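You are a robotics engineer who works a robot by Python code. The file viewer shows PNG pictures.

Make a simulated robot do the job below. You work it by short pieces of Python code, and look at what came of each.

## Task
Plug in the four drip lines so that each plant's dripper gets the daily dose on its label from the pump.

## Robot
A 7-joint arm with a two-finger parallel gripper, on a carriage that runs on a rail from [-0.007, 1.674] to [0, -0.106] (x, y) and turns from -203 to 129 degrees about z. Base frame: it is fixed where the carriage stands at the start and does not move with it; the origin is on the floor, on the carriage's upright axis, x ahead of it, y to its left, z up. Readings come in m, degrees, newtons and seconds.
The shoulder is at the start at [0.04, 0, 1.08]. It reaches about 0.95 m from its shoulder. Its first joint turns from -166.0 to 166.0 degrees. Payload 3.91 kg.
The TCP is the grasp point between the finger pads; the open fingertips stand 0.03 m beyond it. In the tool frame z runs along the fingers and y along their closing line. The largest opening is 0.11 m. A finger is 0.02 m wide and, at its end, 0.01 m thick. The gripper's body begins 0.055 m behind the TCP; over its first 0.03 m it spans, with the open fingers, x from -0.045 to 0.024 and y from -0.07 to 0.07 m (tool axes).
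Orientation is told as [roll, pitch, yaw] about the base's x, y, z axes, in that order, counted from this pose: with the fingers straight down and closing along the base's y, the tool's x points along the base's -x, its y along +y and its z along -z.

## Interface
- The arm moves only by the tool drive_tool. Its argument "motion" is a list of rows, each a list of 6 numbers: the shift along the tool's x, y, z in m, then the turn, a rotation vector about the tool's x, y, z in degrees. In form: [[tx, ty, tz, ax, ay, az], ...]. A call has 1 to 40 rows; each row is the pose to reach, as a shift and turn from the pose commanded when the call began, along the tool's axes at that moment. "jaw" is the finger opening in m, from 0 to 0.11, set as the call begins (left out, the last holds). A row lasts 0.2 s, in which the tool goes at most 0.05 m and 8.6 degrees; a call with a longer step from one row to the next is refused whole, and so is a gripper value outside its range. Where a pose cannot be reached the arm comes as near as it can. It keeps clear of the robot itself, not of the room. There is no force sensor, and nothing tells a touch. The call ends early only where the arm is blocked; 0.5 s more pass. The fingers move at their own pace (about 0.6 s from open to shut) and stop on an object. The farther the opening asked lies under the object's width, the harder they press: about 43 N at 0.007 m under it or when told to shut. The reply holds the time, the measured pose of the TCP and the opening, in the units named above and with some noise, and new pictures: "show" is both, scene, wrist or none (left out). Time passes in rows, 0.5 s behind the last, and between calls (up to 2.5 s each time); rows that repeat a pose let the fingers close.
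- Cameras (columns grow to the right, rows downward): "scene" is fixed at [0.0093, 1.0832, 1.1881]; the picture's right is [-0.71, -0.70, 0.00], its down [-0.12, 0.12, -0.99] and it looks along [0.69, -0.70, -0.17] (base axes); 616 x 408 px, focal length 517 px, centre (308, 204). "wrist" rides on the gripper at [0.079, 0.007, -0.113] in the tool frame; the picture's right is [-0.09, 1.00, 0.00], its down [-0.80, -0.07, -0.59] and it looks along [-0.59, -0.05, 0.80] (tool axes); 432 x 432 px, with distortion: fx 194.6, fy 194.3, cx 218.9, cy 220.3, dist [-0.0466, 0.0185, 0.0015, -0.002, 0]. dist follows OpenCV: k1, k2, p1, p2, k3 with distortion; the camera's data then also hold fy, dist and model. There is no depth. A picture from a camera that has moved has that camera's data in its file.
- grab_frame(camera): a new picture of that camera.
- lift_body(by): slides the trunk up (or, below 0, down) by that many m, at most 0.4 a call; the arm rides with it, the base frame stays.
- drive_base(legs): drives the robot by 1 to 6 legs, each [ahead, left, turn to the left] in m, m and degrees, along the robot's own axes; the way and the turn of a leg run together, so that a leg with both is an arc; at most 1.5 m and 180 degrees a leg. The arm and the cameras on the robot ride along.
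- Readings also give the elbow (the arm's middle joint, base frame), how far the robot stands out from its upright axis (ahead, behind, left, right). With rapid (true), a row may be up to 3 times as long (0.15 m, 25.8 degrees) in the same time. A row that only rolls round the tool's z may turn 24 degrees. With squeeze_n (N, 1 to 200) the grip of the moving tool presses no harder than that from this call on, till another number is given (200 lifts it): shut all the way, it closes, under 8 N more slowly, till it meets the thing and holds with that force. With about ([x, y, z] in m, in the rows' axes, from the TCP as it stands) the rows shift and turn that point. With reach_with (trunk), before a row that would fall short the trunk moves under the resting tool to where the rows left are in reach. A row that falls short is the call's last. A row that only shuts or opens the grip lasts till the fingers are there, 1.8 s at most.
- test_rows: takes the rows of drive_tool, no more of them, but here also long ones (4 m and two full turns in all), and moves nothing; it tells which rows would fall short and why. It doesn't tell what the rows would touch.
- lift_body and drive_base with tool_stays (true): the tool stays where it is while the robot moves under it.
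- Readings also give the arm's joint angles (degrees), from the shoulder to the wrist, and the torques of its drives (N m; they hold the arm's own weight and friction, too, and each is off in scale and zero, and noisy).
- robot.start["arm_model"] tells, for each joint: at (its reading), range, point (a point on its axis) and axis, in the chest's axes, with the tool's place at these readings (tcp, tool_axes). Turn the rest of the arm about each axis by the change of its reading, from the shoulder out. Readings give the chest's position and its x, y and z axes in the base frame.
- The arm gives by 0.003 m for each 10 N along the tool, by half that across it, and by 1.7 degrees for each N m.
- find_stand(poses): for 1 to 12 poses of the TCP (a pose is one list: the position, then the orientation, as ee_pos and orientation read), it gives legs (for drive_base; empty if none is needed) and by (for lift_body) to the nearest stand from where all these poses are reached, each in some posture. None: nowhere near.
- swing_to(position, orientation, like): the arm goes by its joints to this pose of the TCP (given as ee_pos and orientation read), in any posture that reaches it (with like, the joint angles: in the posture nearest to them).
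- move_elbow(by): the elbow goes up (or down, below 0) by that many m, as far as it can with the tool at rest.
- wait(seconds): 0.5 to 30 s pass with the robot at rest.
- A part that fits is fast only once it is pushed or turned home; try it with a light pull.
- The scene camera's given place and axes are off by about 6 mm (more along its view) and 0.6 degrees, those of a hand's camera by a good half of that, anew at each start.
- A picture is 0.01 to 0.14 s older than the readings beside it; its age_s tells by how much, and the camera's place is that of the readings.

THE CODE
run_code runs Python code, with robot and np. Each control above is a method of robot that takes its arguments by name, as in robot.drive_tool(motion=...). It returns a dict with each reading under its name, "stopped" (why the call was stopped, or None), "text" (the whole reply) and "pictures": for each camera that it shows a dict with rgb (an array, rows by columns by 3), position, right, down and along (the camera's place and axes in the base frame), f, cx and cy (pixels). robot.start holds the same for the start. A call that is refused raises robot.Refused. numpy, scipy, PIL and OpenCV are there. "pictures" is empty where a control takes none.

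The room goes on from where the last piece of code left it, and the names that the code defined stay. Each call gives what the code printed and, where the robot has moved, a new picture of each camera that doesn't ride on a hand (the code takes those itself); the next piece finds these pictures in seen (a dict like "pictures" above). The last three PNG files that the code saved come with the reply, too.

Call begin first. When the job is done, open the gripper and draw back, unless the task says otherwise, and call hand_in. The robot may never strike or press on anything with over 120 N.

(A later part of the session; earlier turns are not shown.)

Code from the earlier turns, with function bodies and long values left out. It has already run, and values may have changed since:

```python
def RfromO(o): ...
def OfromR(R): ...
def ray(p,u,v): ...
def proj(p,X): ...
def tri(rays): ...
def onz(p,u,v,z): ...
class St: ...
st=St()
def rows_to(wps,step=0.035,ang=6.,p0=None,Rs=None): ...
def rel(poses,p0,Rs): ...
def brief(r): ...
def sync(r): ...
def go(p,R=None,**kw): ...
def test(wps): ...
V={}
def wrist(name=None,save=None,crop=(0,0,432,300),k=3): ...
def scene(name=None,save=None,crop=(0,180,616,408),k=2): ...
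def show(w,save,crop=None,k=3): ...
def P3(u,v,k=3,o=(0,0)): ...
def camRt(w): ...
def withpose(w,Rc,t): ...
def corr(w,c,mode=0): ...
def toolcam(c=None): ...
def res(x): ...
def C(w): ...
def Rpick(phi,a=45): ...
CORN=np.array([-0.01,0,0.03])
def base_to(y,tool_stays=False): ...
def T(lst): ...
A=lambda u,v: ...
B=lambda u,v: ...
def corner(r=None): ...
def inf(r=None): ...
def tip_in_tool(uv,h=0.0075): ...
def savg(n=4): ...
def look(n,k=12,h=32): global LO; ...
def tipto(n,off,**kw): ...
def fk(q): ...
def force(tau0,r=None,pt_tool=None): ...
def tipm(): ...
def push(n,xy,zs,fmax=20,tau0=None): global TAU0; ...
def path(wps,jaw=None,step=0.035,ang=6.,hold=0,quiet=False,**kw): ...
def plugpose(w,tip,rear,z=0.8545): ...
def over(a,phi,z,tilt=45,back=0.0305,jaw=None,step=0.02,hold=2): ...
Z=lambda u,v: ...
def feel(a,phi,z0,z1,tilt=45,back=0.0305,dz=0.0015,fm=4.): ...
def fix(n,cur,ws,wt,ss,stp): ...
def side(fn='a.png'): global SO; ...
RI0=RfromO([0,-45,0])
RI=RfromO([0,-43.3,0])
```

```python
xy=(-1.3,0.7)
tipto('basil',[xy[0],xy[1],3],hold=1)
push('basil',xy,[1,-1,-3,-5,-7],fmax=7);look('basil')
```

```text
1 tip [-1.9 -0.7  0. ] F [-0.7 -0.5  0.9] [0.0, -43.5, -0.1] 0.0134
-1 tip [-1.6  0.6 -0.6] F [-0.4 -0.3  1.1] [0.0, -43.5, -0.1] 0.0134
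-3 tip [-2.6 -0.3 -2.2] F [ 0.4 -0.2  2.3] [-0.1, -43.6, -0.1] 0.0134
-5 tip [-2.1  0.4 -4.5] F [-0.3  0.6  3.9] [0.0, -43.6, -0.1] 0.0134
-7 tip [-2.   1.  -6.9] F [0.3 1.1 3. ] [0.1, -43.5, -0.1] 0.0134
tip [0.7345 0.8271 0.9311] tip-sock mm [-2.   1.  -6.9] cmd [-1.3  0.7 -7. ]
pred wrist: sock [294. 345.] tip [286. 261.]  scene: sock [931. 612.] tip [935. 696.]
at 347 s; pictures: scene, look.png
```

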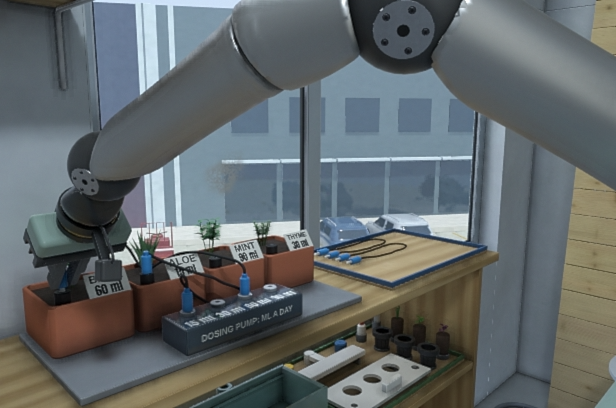

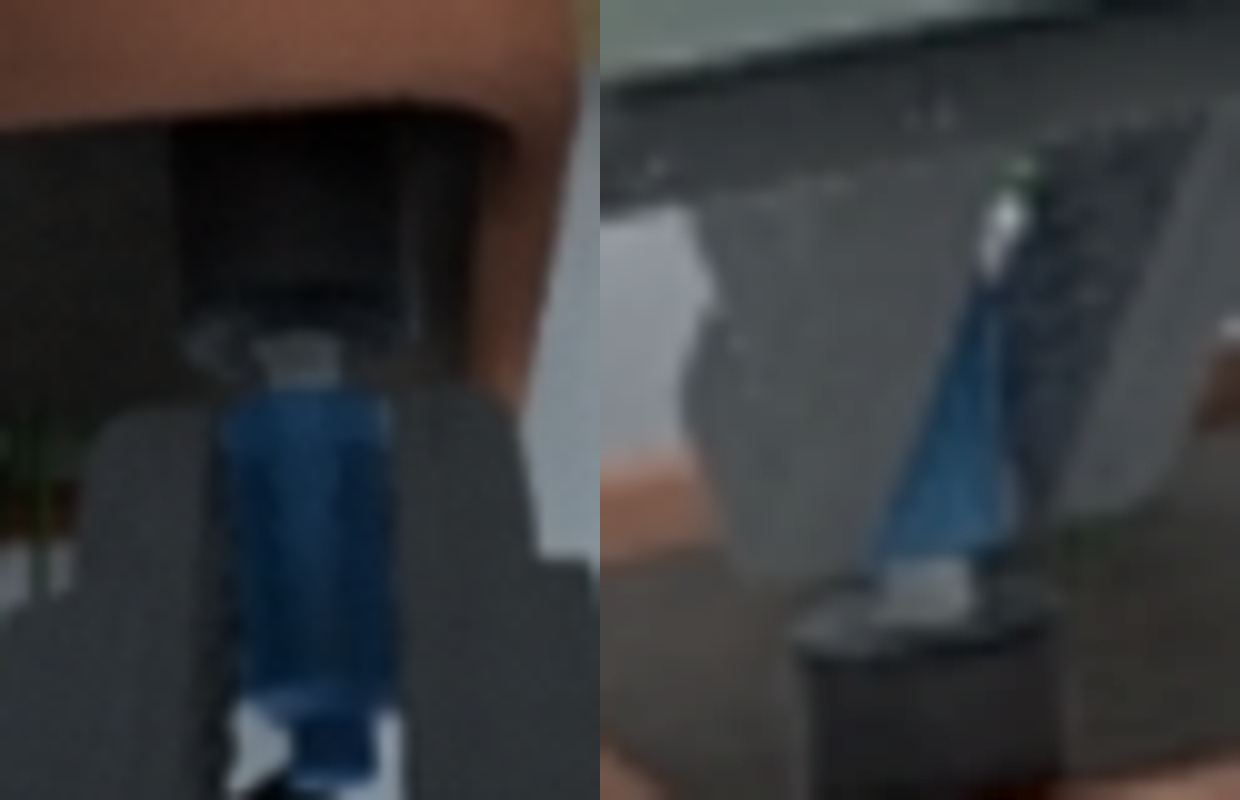

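```python
xy=(-1.3,0.9)
push('basil',xy,[-9,-11,-13,-15,-17,-19,-21,-23],fmax=17,tau0=1);look('basil')
push('basil',xy,[-17,-12,-8.5,-14,-19,-12.5],fmax=25,tau0=1)
```

```text
-9 tip [-1.9  1.  -7.2] F [-0.3  1.1  4.4] [0.2, -43.7, -0.2] 0.0134
-11 tip [-3.   0.4 -7.4] F [0.  0.8 6.8] [0.2, -43.9, -0.1] 0.0134
-13 tip [-1.5  1.4 -8.1] F [0.8 0.7 8.9] [0.2, -44.1, -0.2] 0.0134
-15 tip [ -1.9  -0.3 -10.9] F [-1.9 -1.1  8.8] [0.1, -43.8, -0.3] 0.0134
-17 tip [ -2.4   0.8 -12.3] F [-1.4 -0.8  9.7] [0.0, -43.9, -0.2] 0.0134
-19 tip [ -2.4   0.9 -12.3] F [-0.3 -0.7 12. ] [0.2, -44.0, -0.4] 0.0134
-21 tip [ -2.4   0.9 -12.3] F [ 0.4 -0.7 15.3] [0.3, -44.2, -0.4] 0.0134
-23 tip [ -2.3   0.9 -12.3] F [ 1.2 -0.8 18.3] [0.2, -44.4, -0.3] 0.0134
tip [0.7342 0.827  0.9256] tip-sock mm [ -2.3   0.9 -12.3] cmd [ -1.3   0.9 -23. ]
pred wrist: sock [289. 419.] tip [286. 261.]  scene: sock [931. 612.] tip [942. 757.]
-17 tip [ -2.3   0.9 -12.3] F [-0.2 -0.4  8.8] [0.2, -44.0, -0.2] 0.0134
-12 tip [ -2.4   0.8 -12.3] F [-1.8 -0.9  0.7] [0.0, -43.4, -0.2] 0.0134
-8.5 tip [ -1.6  -0.  -13.8] F [-4.7 -0.6 -4.5] [0.0, -43.0, -0.1] 0.0134
-14 tip [ -1.8  -0.1 -13.9] F [-4.7 -1.1  2.6] [0.0, -43.2, -0.2] 0.0134
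-19 tip [ -1.6  -0.  -12.1] F [-0.6 -0.2 10.5] [0.3, -44.0, -0.3] 0.0134
-12.5 tip [ -1.7  -0.1 -12. ] F [-4.8 -1.3  2. ] [0.0, -43.4, 0.0] 0.0134
at 356 s; pictures: scene, look.png
```

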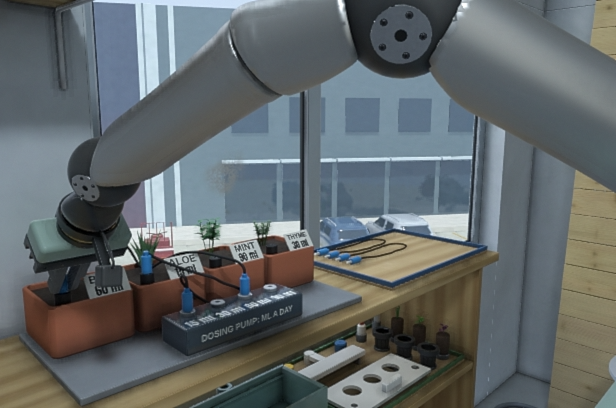

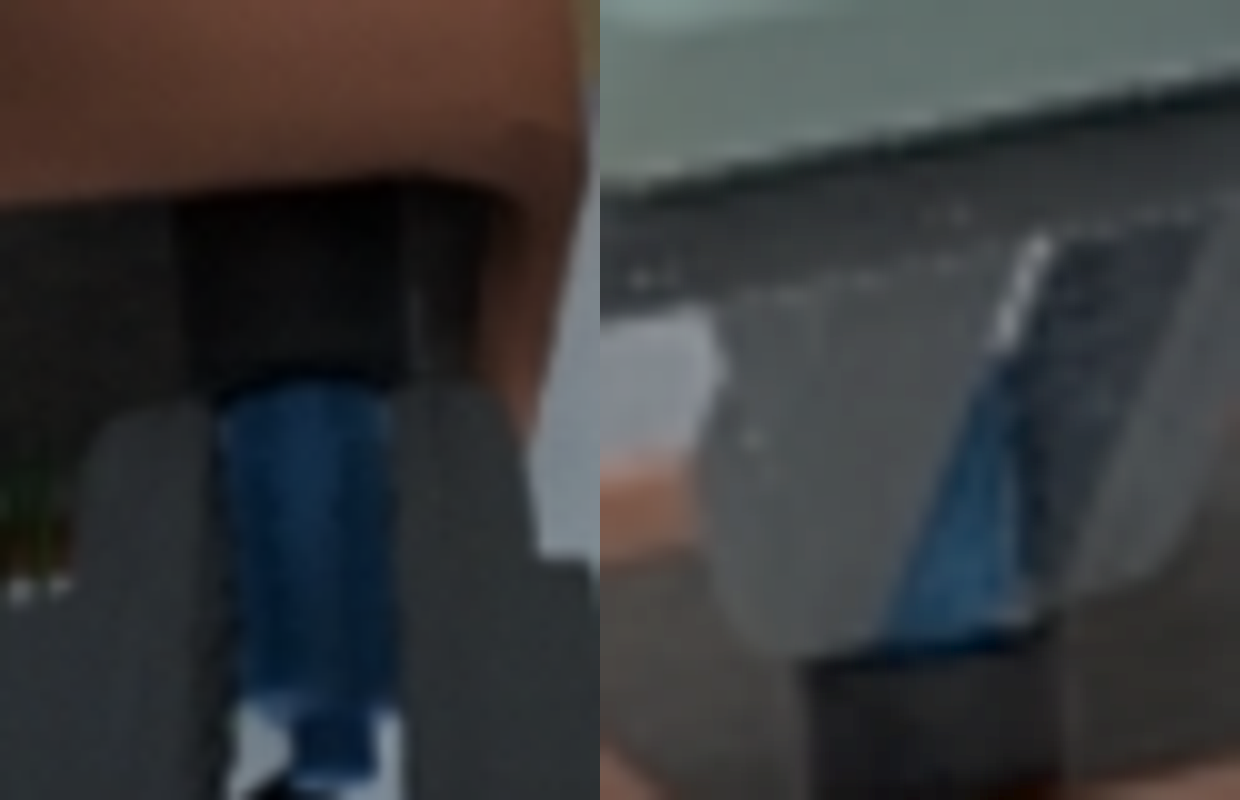

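```python
go(st.p,RI,jaw=0.025,hold=2)
go(st.p+np.array([-0.04,0,0.035]),RI,step=0.008)
wrist('w','a.png')
RI=RI0
path([([0.60,0.80,1.10],RI),([0.58,0.60,1.10],RfromO([0,0,-45]))])
scene('s','b.png',(0,180,330,380),4)
base_to(0.03)
R=Rpick(90)
print(robot.find_stand(poses=[list(np.array([0.767,0.188,0.847])-R@CORN)+list(OfromR(R))])['text'])
go([0.68,0.19,1.00],RfromO([0,15,-90]))
test([(np.array([0.767,0.188,0.89])-R@CORN,R),(np.array([0.767,0.188,0.847])-R@CORN,R)])
```

```text
t 356.5 pos [0.7142, 0.828, 0.969] ori [0.0, -43.4, 0.0] w 0.0253 q [-53.8, 57.4, -37.3, 71.7, 9.3, 21.6, 34.2] stop None
t 358.4 pos [0.6722, 0.8285, 1.0047] ori [0.0, -43.2, -0.1] w 0.0253 q [-60.0, 50.7, -40.3, 80.4, 7.9, 21.1, 35.2] stop None
t 361.8 pos [0.5794, 0.6006, 1.0997] ori [0.2, -0.1, -45.0] w 0.0253 q [-43.1, 33.6, -44.9, 84.1, 24.3, 72.1, 40.7] stop None
t 364.3 pos [0.5811, 0.1581, 1.1] ori [0.2, -0.1, -44.6] w 0.0253 q [-43.1, 33.6, -44.9, 84.1, 24.2, 72.1, 40.6] stop None
[0.0013, 0.0256, 0.3] [0.0, 0.026, 1.0794]
legs: None
by: None
t 366.4 pos [0.678, 0.1899, 1.0007] ori [-0.1, 14.8, -90.0] w 0.0253 q [-29.8, 53.1, -39.9, 66.5, 48.1, 74.0, 77.1] stop None
every row is in reach
at 366 s; pictures: scene, a.png, b.png
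```

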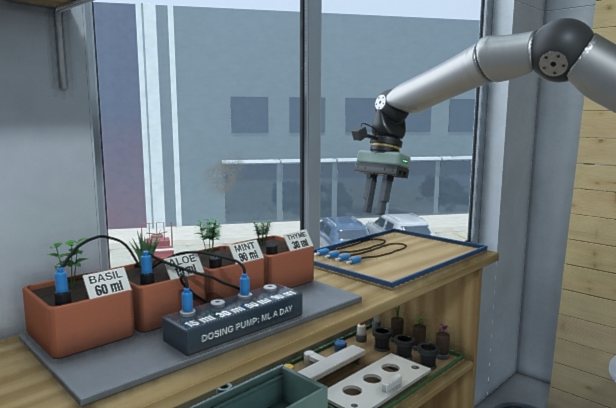

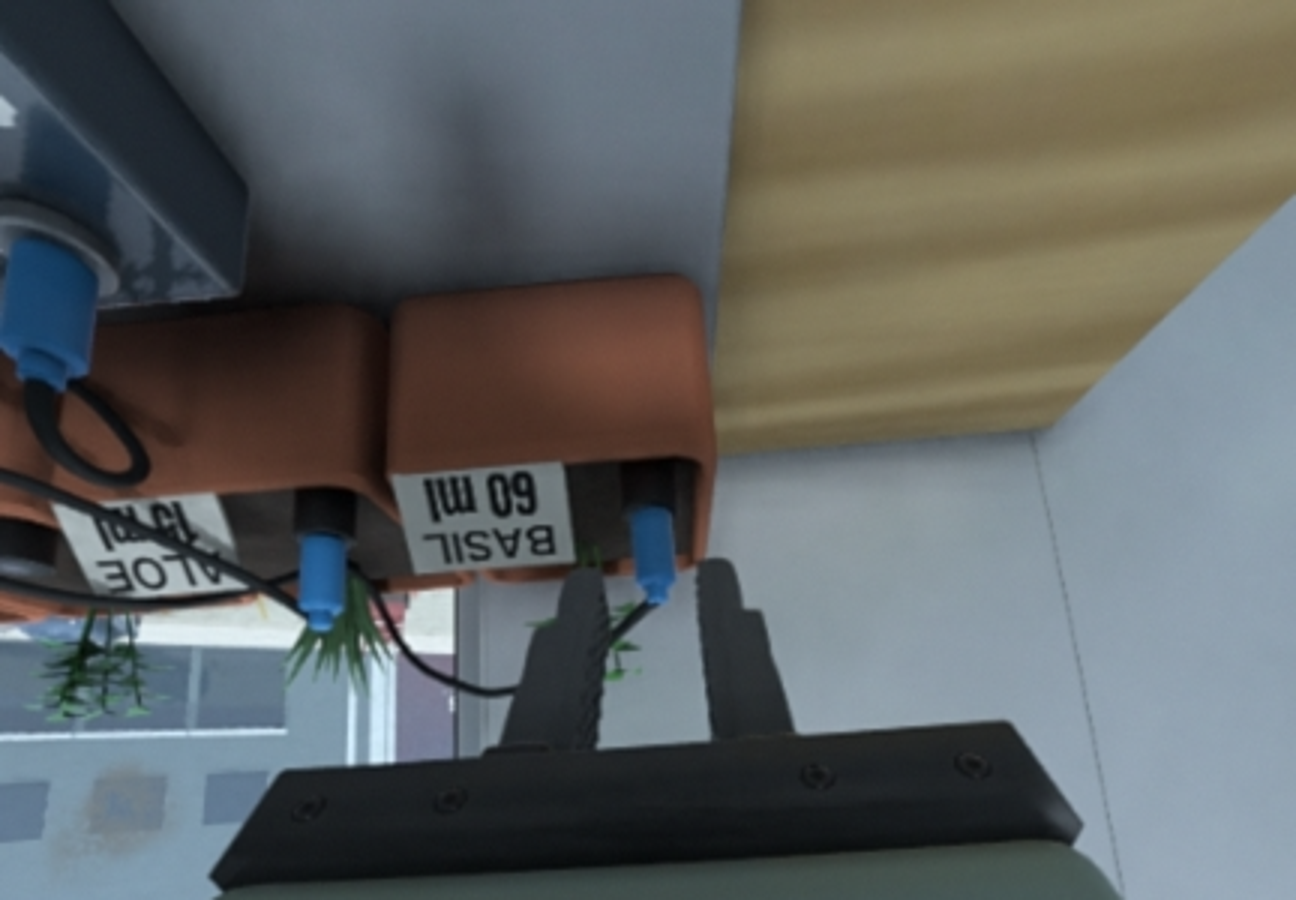

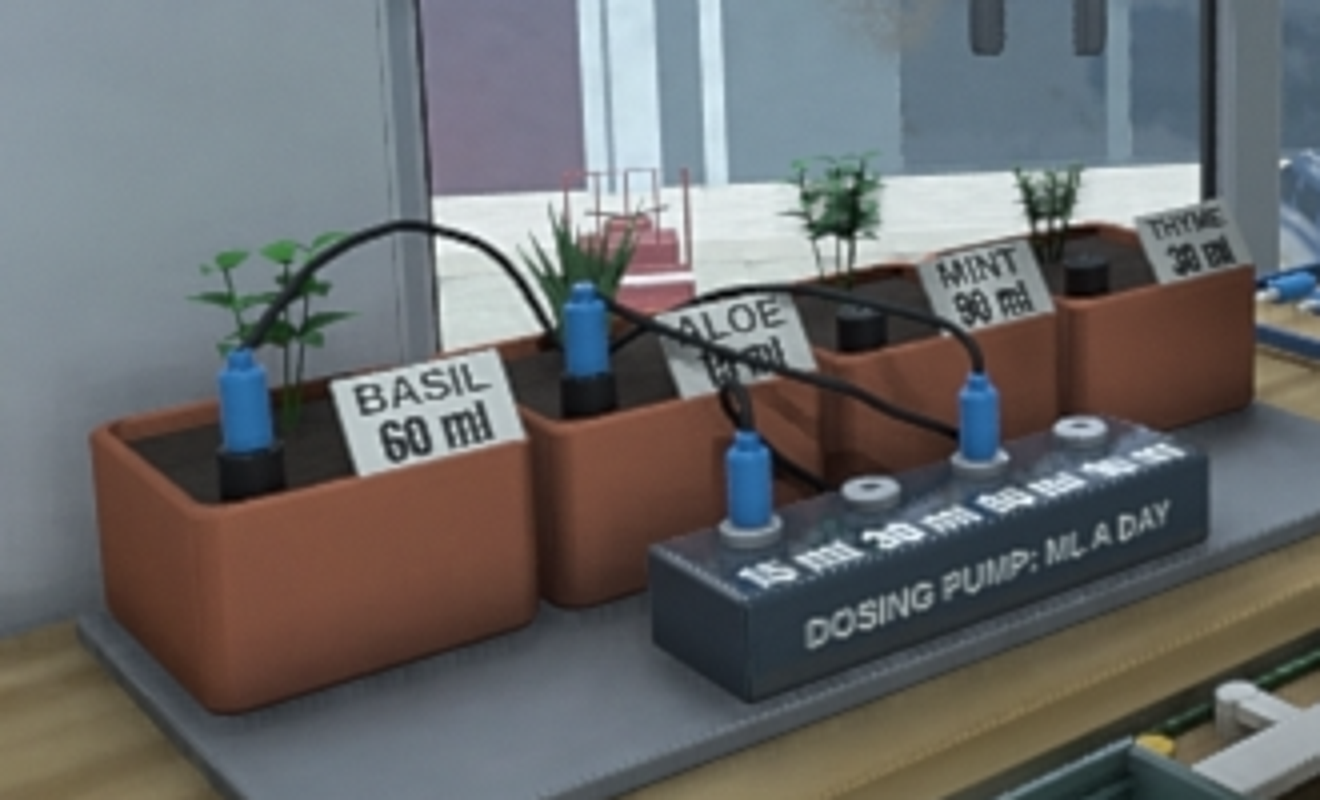

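```python
a=np.array([0.7675,0.218,0.8545]);over(a,90,0.89,jaw=0.022);over(a,90,0.868,step=0.008);brief(st.last)
w=wrist('d1');show(w,'a.png',(160,140,280,260),7)
```

```text
corner [0.7673 0.1883 0.8889] dev mm [-0.1  0.9 -1.1] ori [-0.2, 44.8, -90.2] w 0.0222 tau [0.61, -22.61, -2.08, -11.1, 1.01, 0.23, 0.06]
corner [0.7665 0.1884 0.867 ] dev mm [-0.9  1.  -0.9] ori [-0.2, 44.7, -90.1] w 0.0222 tau [0.79, -22.71, -1.94, -11.2, 0.89, 0.39, 0.11]
t 369.6 pos [0.7666, 0.1744, 0.8954] ori [-0.2, 44.7, -90.1] w 0.0222 q [-5.9, 77.1, -21.4, 35.1, 67.4, 80.6, 71.5] stop None
at 370 s; pictures: scene, a.png
```

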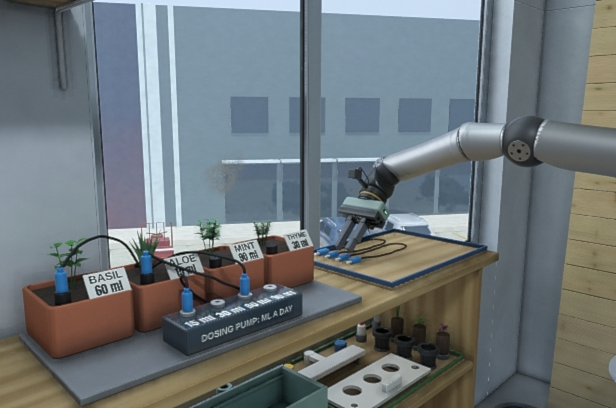

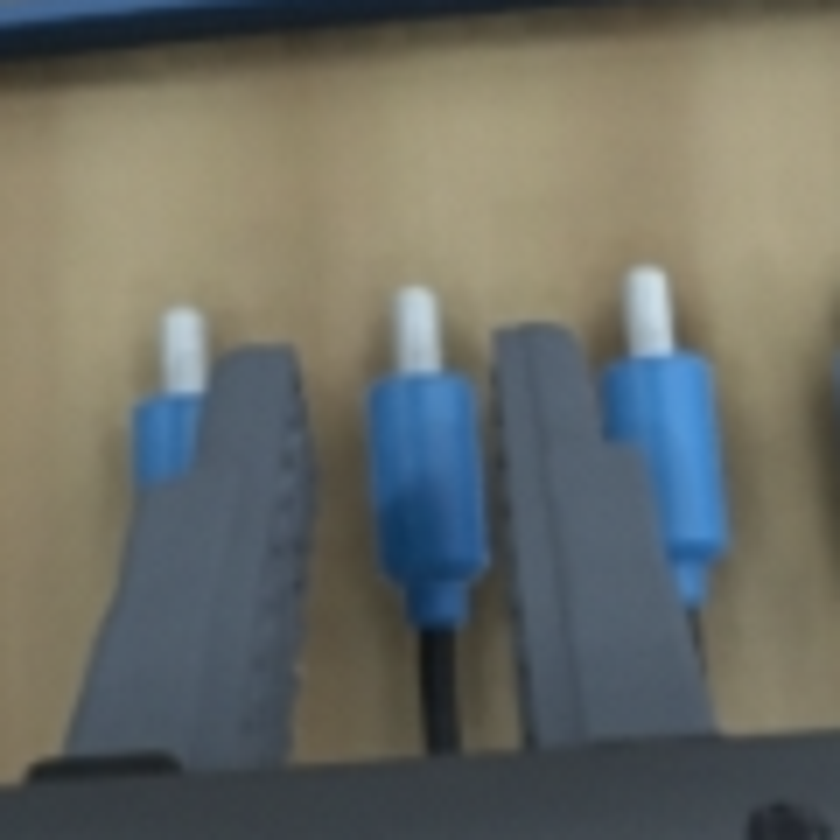

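```python
plugpose(V['d1'],Z(416,288),Z(439,622))
a=np.array([0.769,0.2176,0.8545]);over(a,90,0.864,step=0.005)
z,f=feel(a,90,0.859,0.8475,dz=0.003)
w=wrist('d2');show(w,'a.png',(160,140,280,260),7)
```

```text
tip [0.7694 0.2183 0.8545] len 0.047135378699807634 phi 89.79496961813045
corner [0.7688 0.1887 0.8641] dev mm [-0.2  1.7  0.1] ori [-0.2, 44.8, -90.3] w 0.0222 tau [0.72, -22.86, -1.87, -10.91, 0.93, 0.32, 0.07]
0.856 [0.7678 0.1869 0.8553] [-0.   0.1 -0.4]
0.853 [0.7677 0.19   0.8529] [-0.1  0.  -0.3]
0.85 [0.7696 0.1887 0.8496] [-0.4 -0.2 -0.1]
0.847 [0.7688 0.1882 0.8477] [-0.3 -0.8  0.8]
at 374 s; pictures: scene, a.png
```

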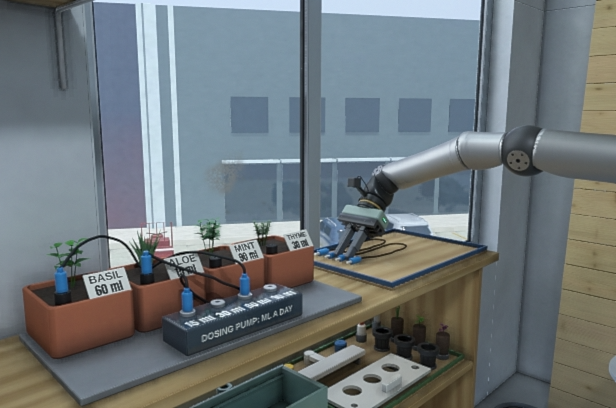

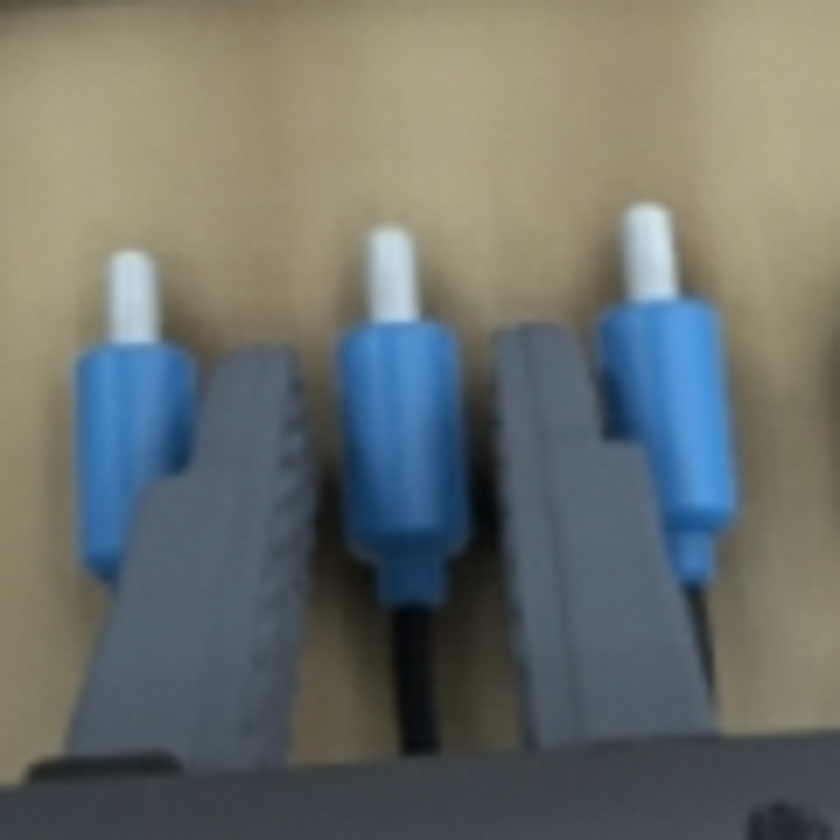

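```python
go(st.p,st.R,jaw=0.0,hold=4,quiet=True);inf()
go(st.p+[-0.005,0,0.06],st.R,step=0.015,quiet=True);inf()
w=wrist('g2');show(w,'a.png',(160,140,280,260),7)
path([([0.72,0.17,1.03],st.R),([0.66,0.18,1.10],RfromO([0,0,-80])),([0.63,0.19,1.16],RI)],step=0.02,ang=5)
scene('s','b.png',(250,20,520,330),3)
path([([0.625,0.18,1.23],RI),([0.62,0.17,1.29],RI),([0.615,0.12,1.29],RI)],step=0.01,hold=5)
scene('s','c.png',(250,20,520,330),3)
```

```text
corner [0.7688 0.1884 0.8474] dev mm [-0.2  1.4  0.4] ori [-0.1, 44.8, -90.2] w 0.0134 tau [1.0, -22.83, -1.84, -11.58, 0.92, 0.39, 0.11]
corner [0.7638 0.1904 0.9076] dev mm [-0.1  3.4  0.6] ori [-0.2, 44.8, -90.2] w 0.0134 tau [1.15, -22.35, -2.19, -11.83, 1.07, 0.49, 0.05]
t 383.7 pos [0.6279, 0.1926, 1.1596] ori [-0.3, -44.8, 0.3] w 0.0134 q [-55.9, 20.0, -44.3, 102.1, 0.6, 20.0, 18.7] stop None
t 389.4 pos [0.6145, 0.123, 1.2894] ori [-0.2, -44.8, 0.3] w 0.0134 q [-53.9, 8.9, -47.5, 92.8, -0.8, 36.8, 10.2] stop None
at 390 s; pictures: scene, a.png, b.png, c.png
```

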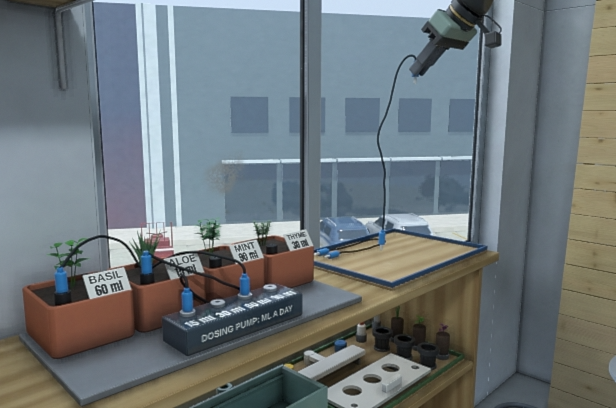

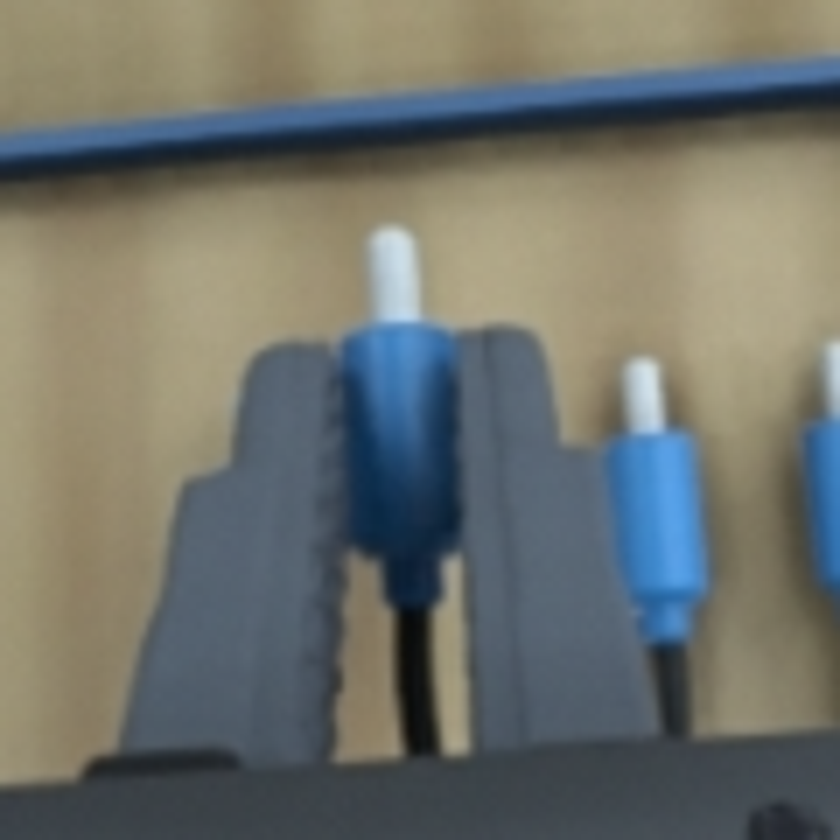

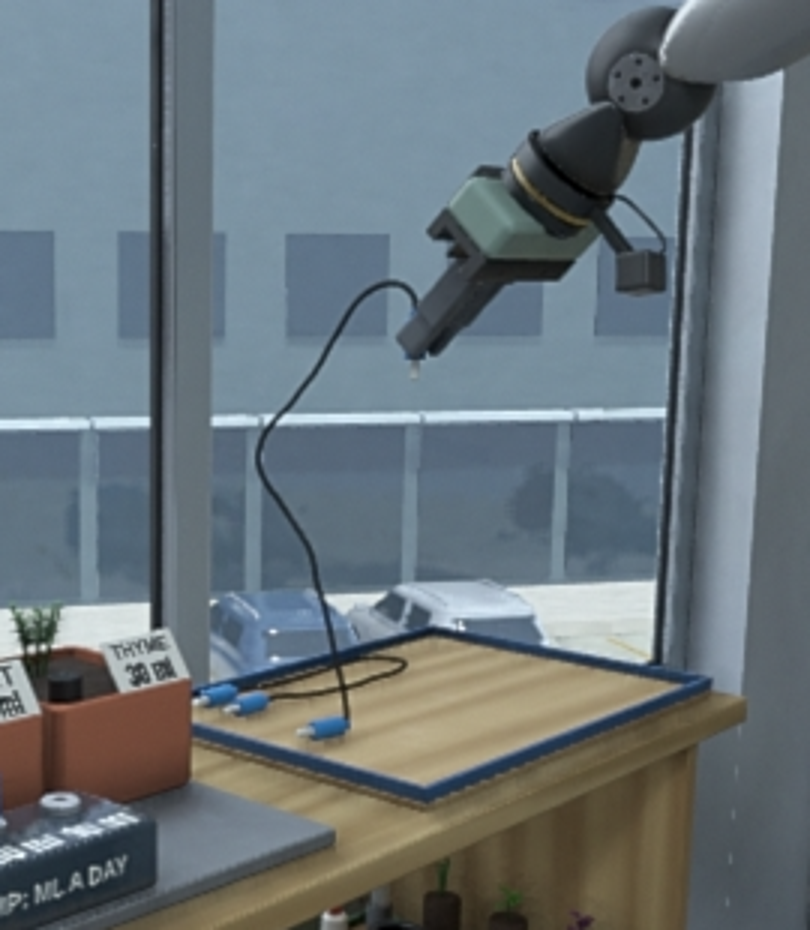

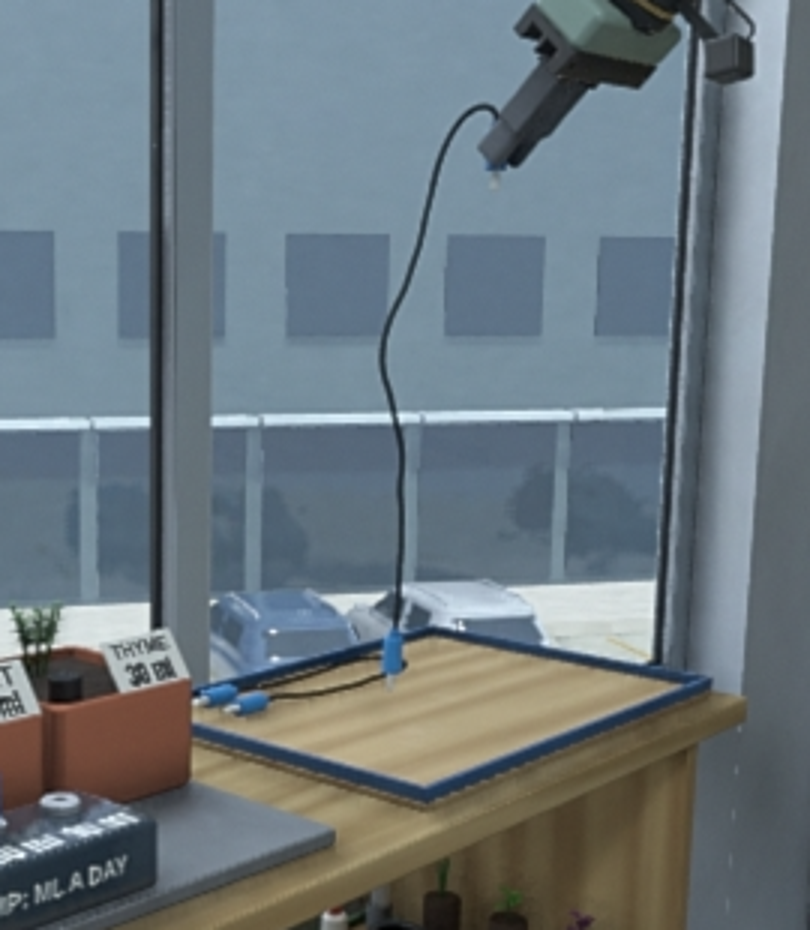

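```python
TIP=tip_in_tool(Z(392,228));print(TIP)
path([([0.61,0.14,1.262],RI),([0.59,0.25,1.23],RI),([0.56,0.36,1.16],RI)],step=0.012)
scene('s','a.png',(200,30,520,340),3)
path([([0.53,0.45,1.06],RI),([0.51,0.53,0.975],RI)],step=0.012)
scene('s','b.png',(200,130,520,380),4);wrist('w','c.png')
```

```text
[0.0172 0.0001 0.0466]
t 397.8 pos [0.5606, 0.362, 1.1614] ori [-0.2, -44.8, 0.3] w 0.0134 q [-79.6, 26.8, -51.1, 96.1, -12.0, 29.9, 47.5] stop None
t 403.6 pos [0.5098, 0.5316, 0.9732] ori [-0.2, -44.8, 0.2] w 0.0134 q [-85.0, 55.4, -46.5, 83.6, -4.9, 27.4, 66.5] stop None
at 404 s; pictures: scene, a.png, b.png, c.png
```

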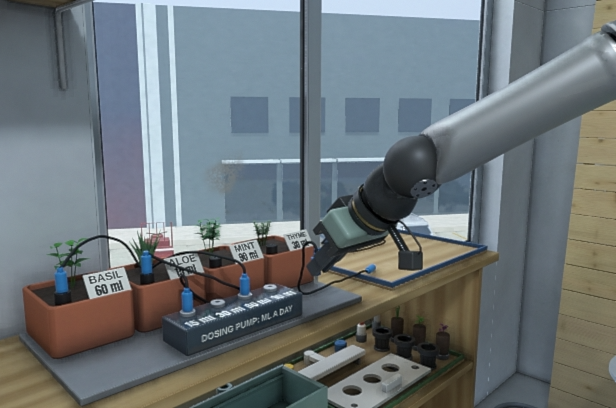

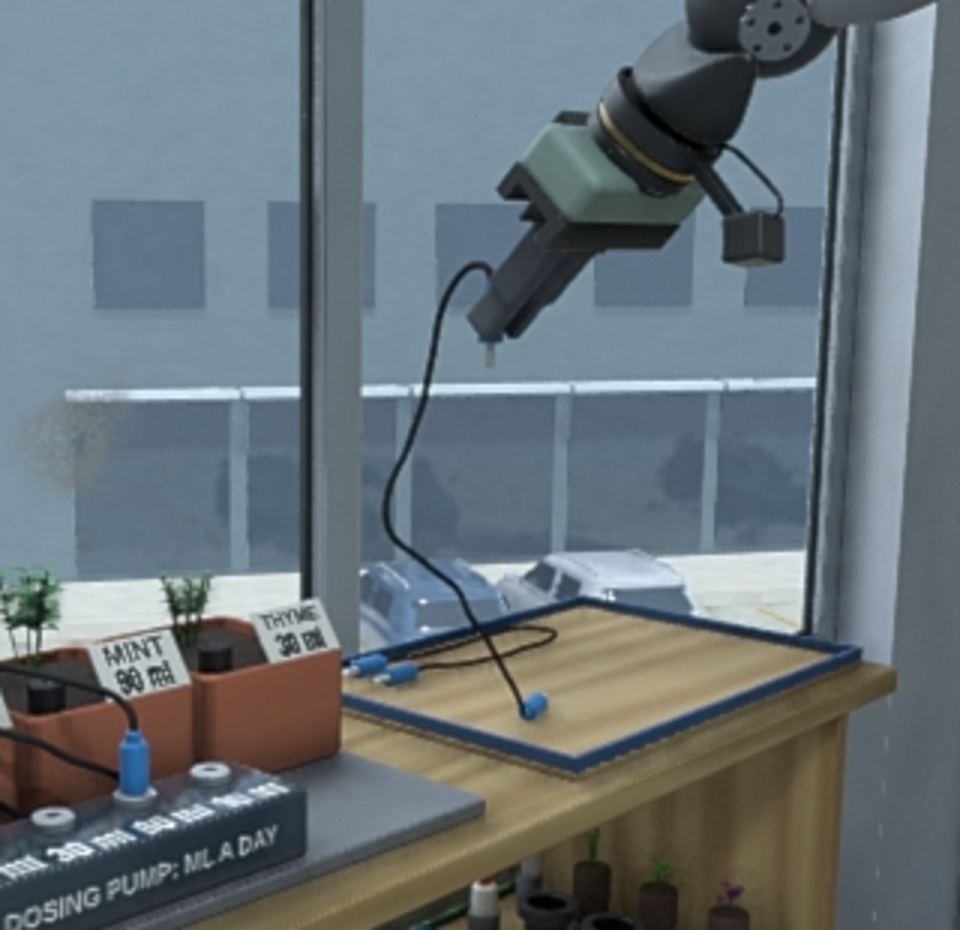

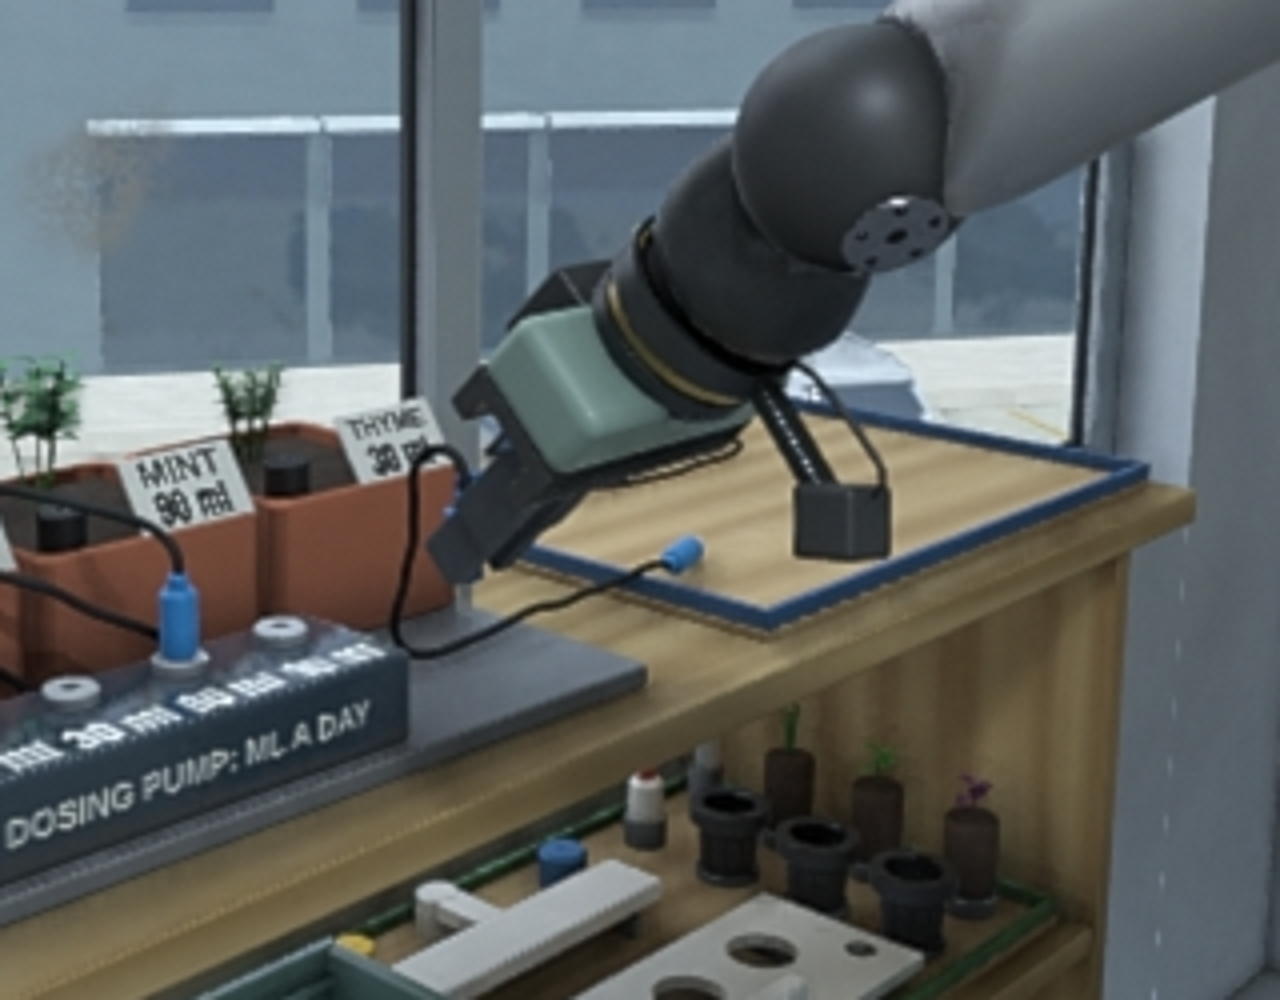

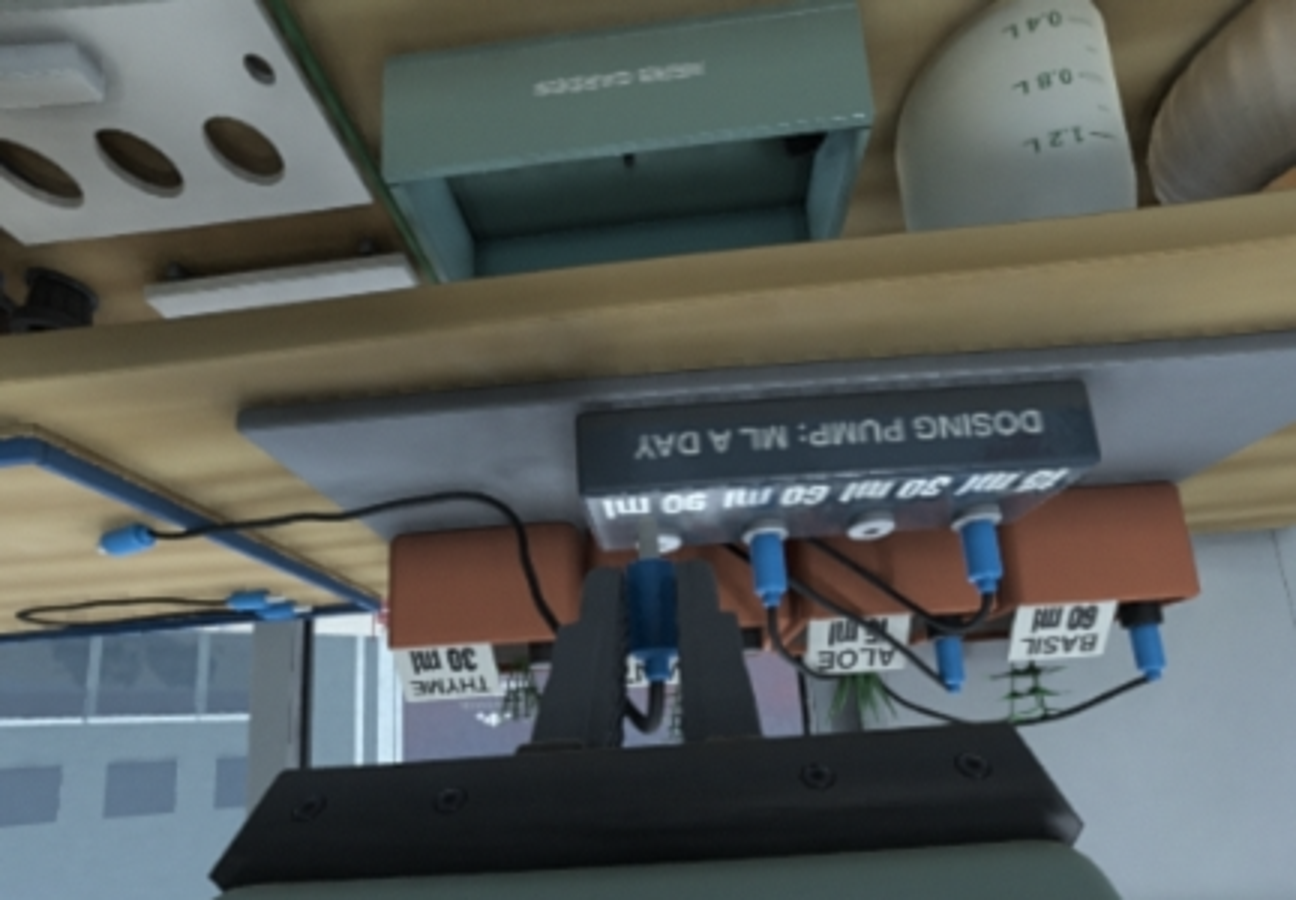

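```python
tipto('90',[-15,0,22],step=0.012);tipto('90',[-1,-1,5],step=0.008,hold=2)
scene('s','a.png',(130,180,450,380),4);wrist('w','b.png');look('90')
```

```text
tip [0.6357 0.5317 0.8992] tip-sock mm [-3.   1.4  3.4] cmd [-1. -1.  5.]
pred wrist: sock [284. 194.] tip [301. 246.]  scene: sock [923. 620.] tip [932. 599.]
at 407 s; pictures: scene, a.png, b.png, look.png
```

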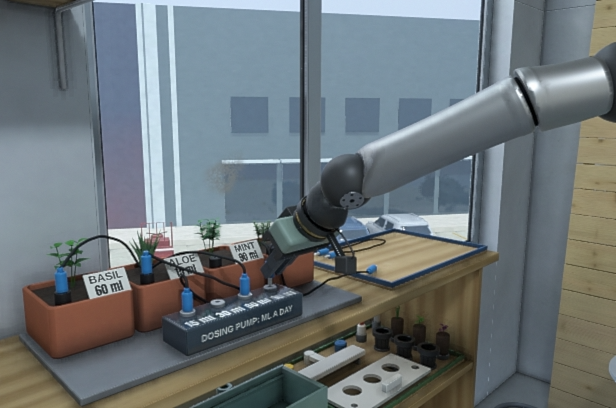

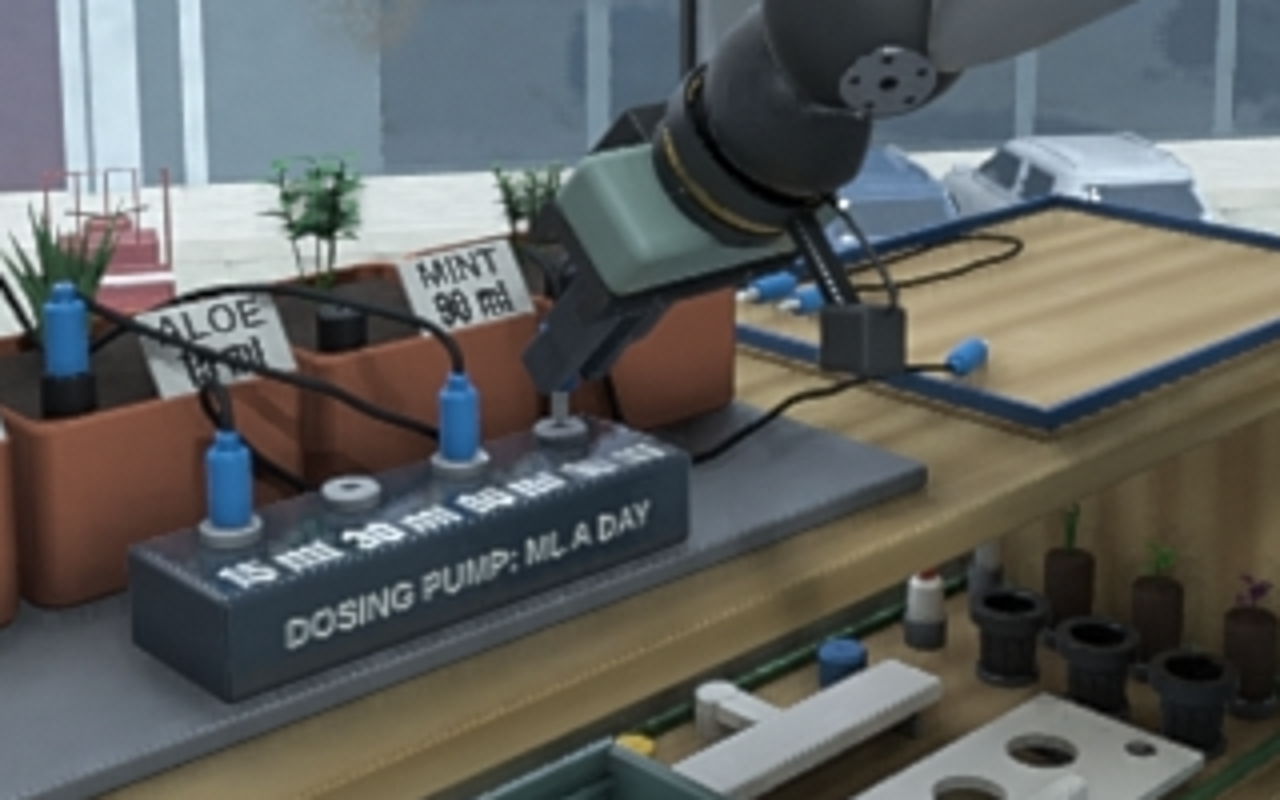

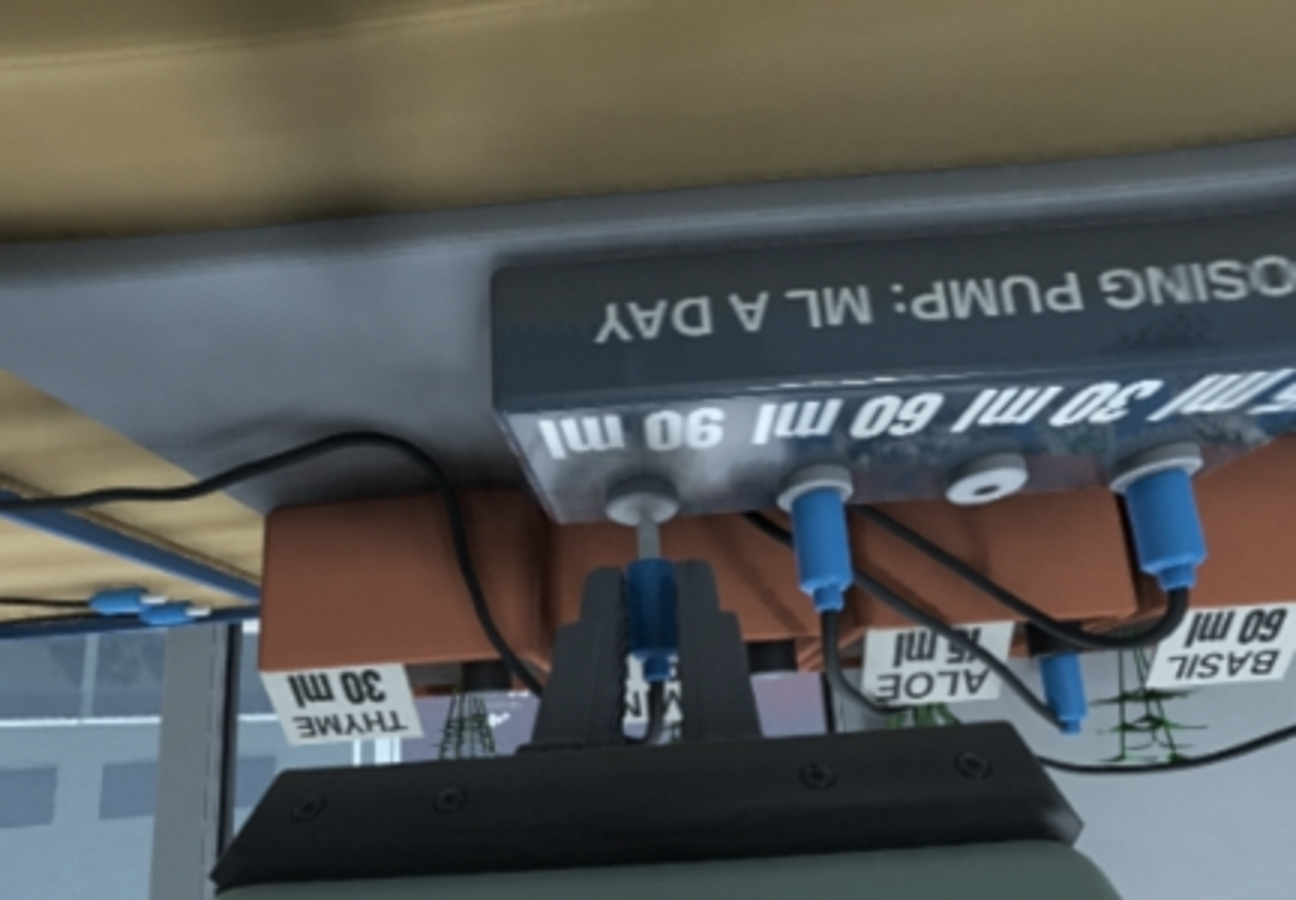

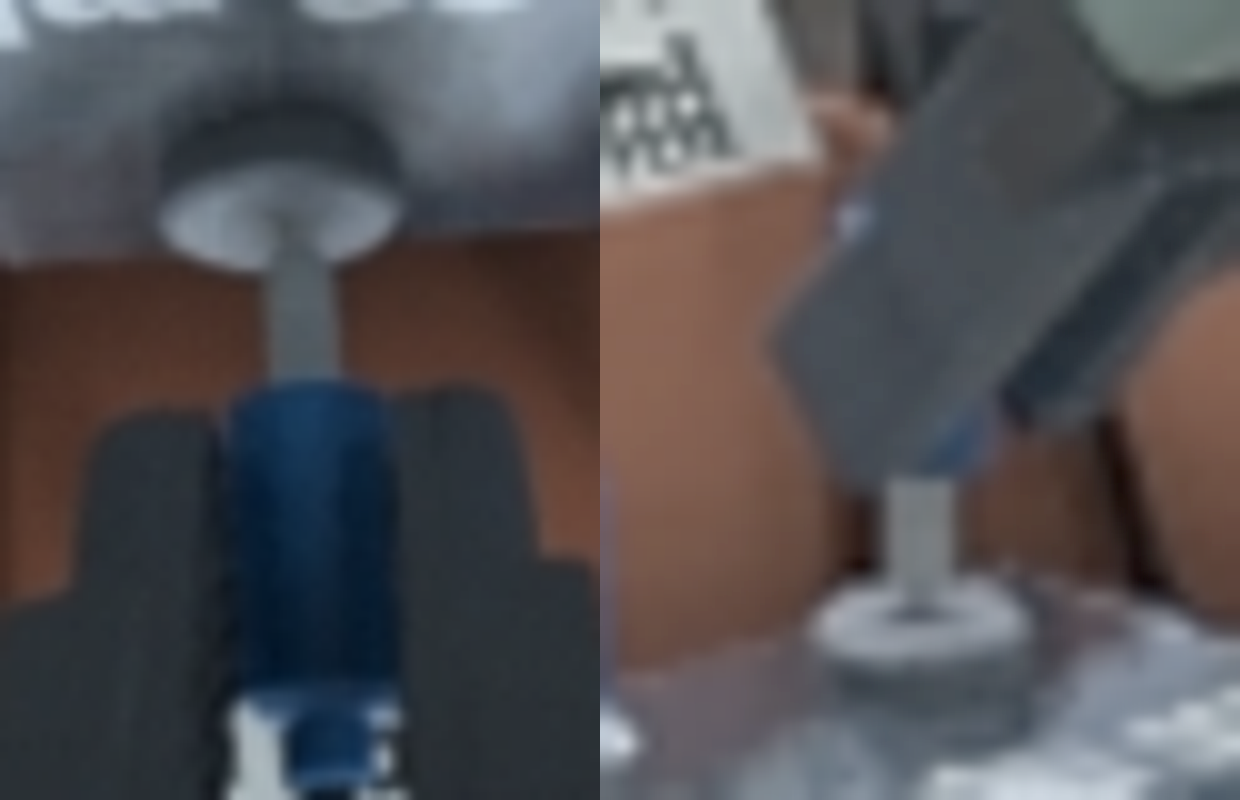

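```python
xy=fix('90',(-1,-1),281,299,922,921)
tipto('90',[xy[0],xy[1],4],hold=1)
push('90',xy,[2,0,-2,-4,-6],fmax=7);look('90')
```

```text
err -1.58 1.53
2 tip [ 0.8 -1.7  1.7] F [-0.   0.1 -0.5] [-0.2, -44.8, 0.3] 0.0134
0 tip [ 0.1 -0.3  0.3] F [ 0.3  0.4 -0.5] [-0.2, -44.8, 0.3] 0.0134
-2 tip [-0.3 -0.  -0.9] F [1.4 1.4 1.3] [-0.1, -44.9, 0.1] 0.0134
-4 tip [-0.2  0.2 -4.4] F [-0.2  1.8  2.6] [0.0, -44.9, 0.0] 0.0134
-6 tip [-0.1  0.7 -5.6] F [-0.3  1.8  2.2] [-0.1, -44.9, 0.1] 0.0134
tip [0.6387 0.531  0.8903] tip-sock mm [-0.1  0.7 -5.6] cmd [ 0.6 -2.5 -6. ]
pred wrist: sock [313. 332.] tip [301. 246.]  scene: sock [923. 620.] tip [919. 672.]
at 410 s; pictures: scene, look.png
```

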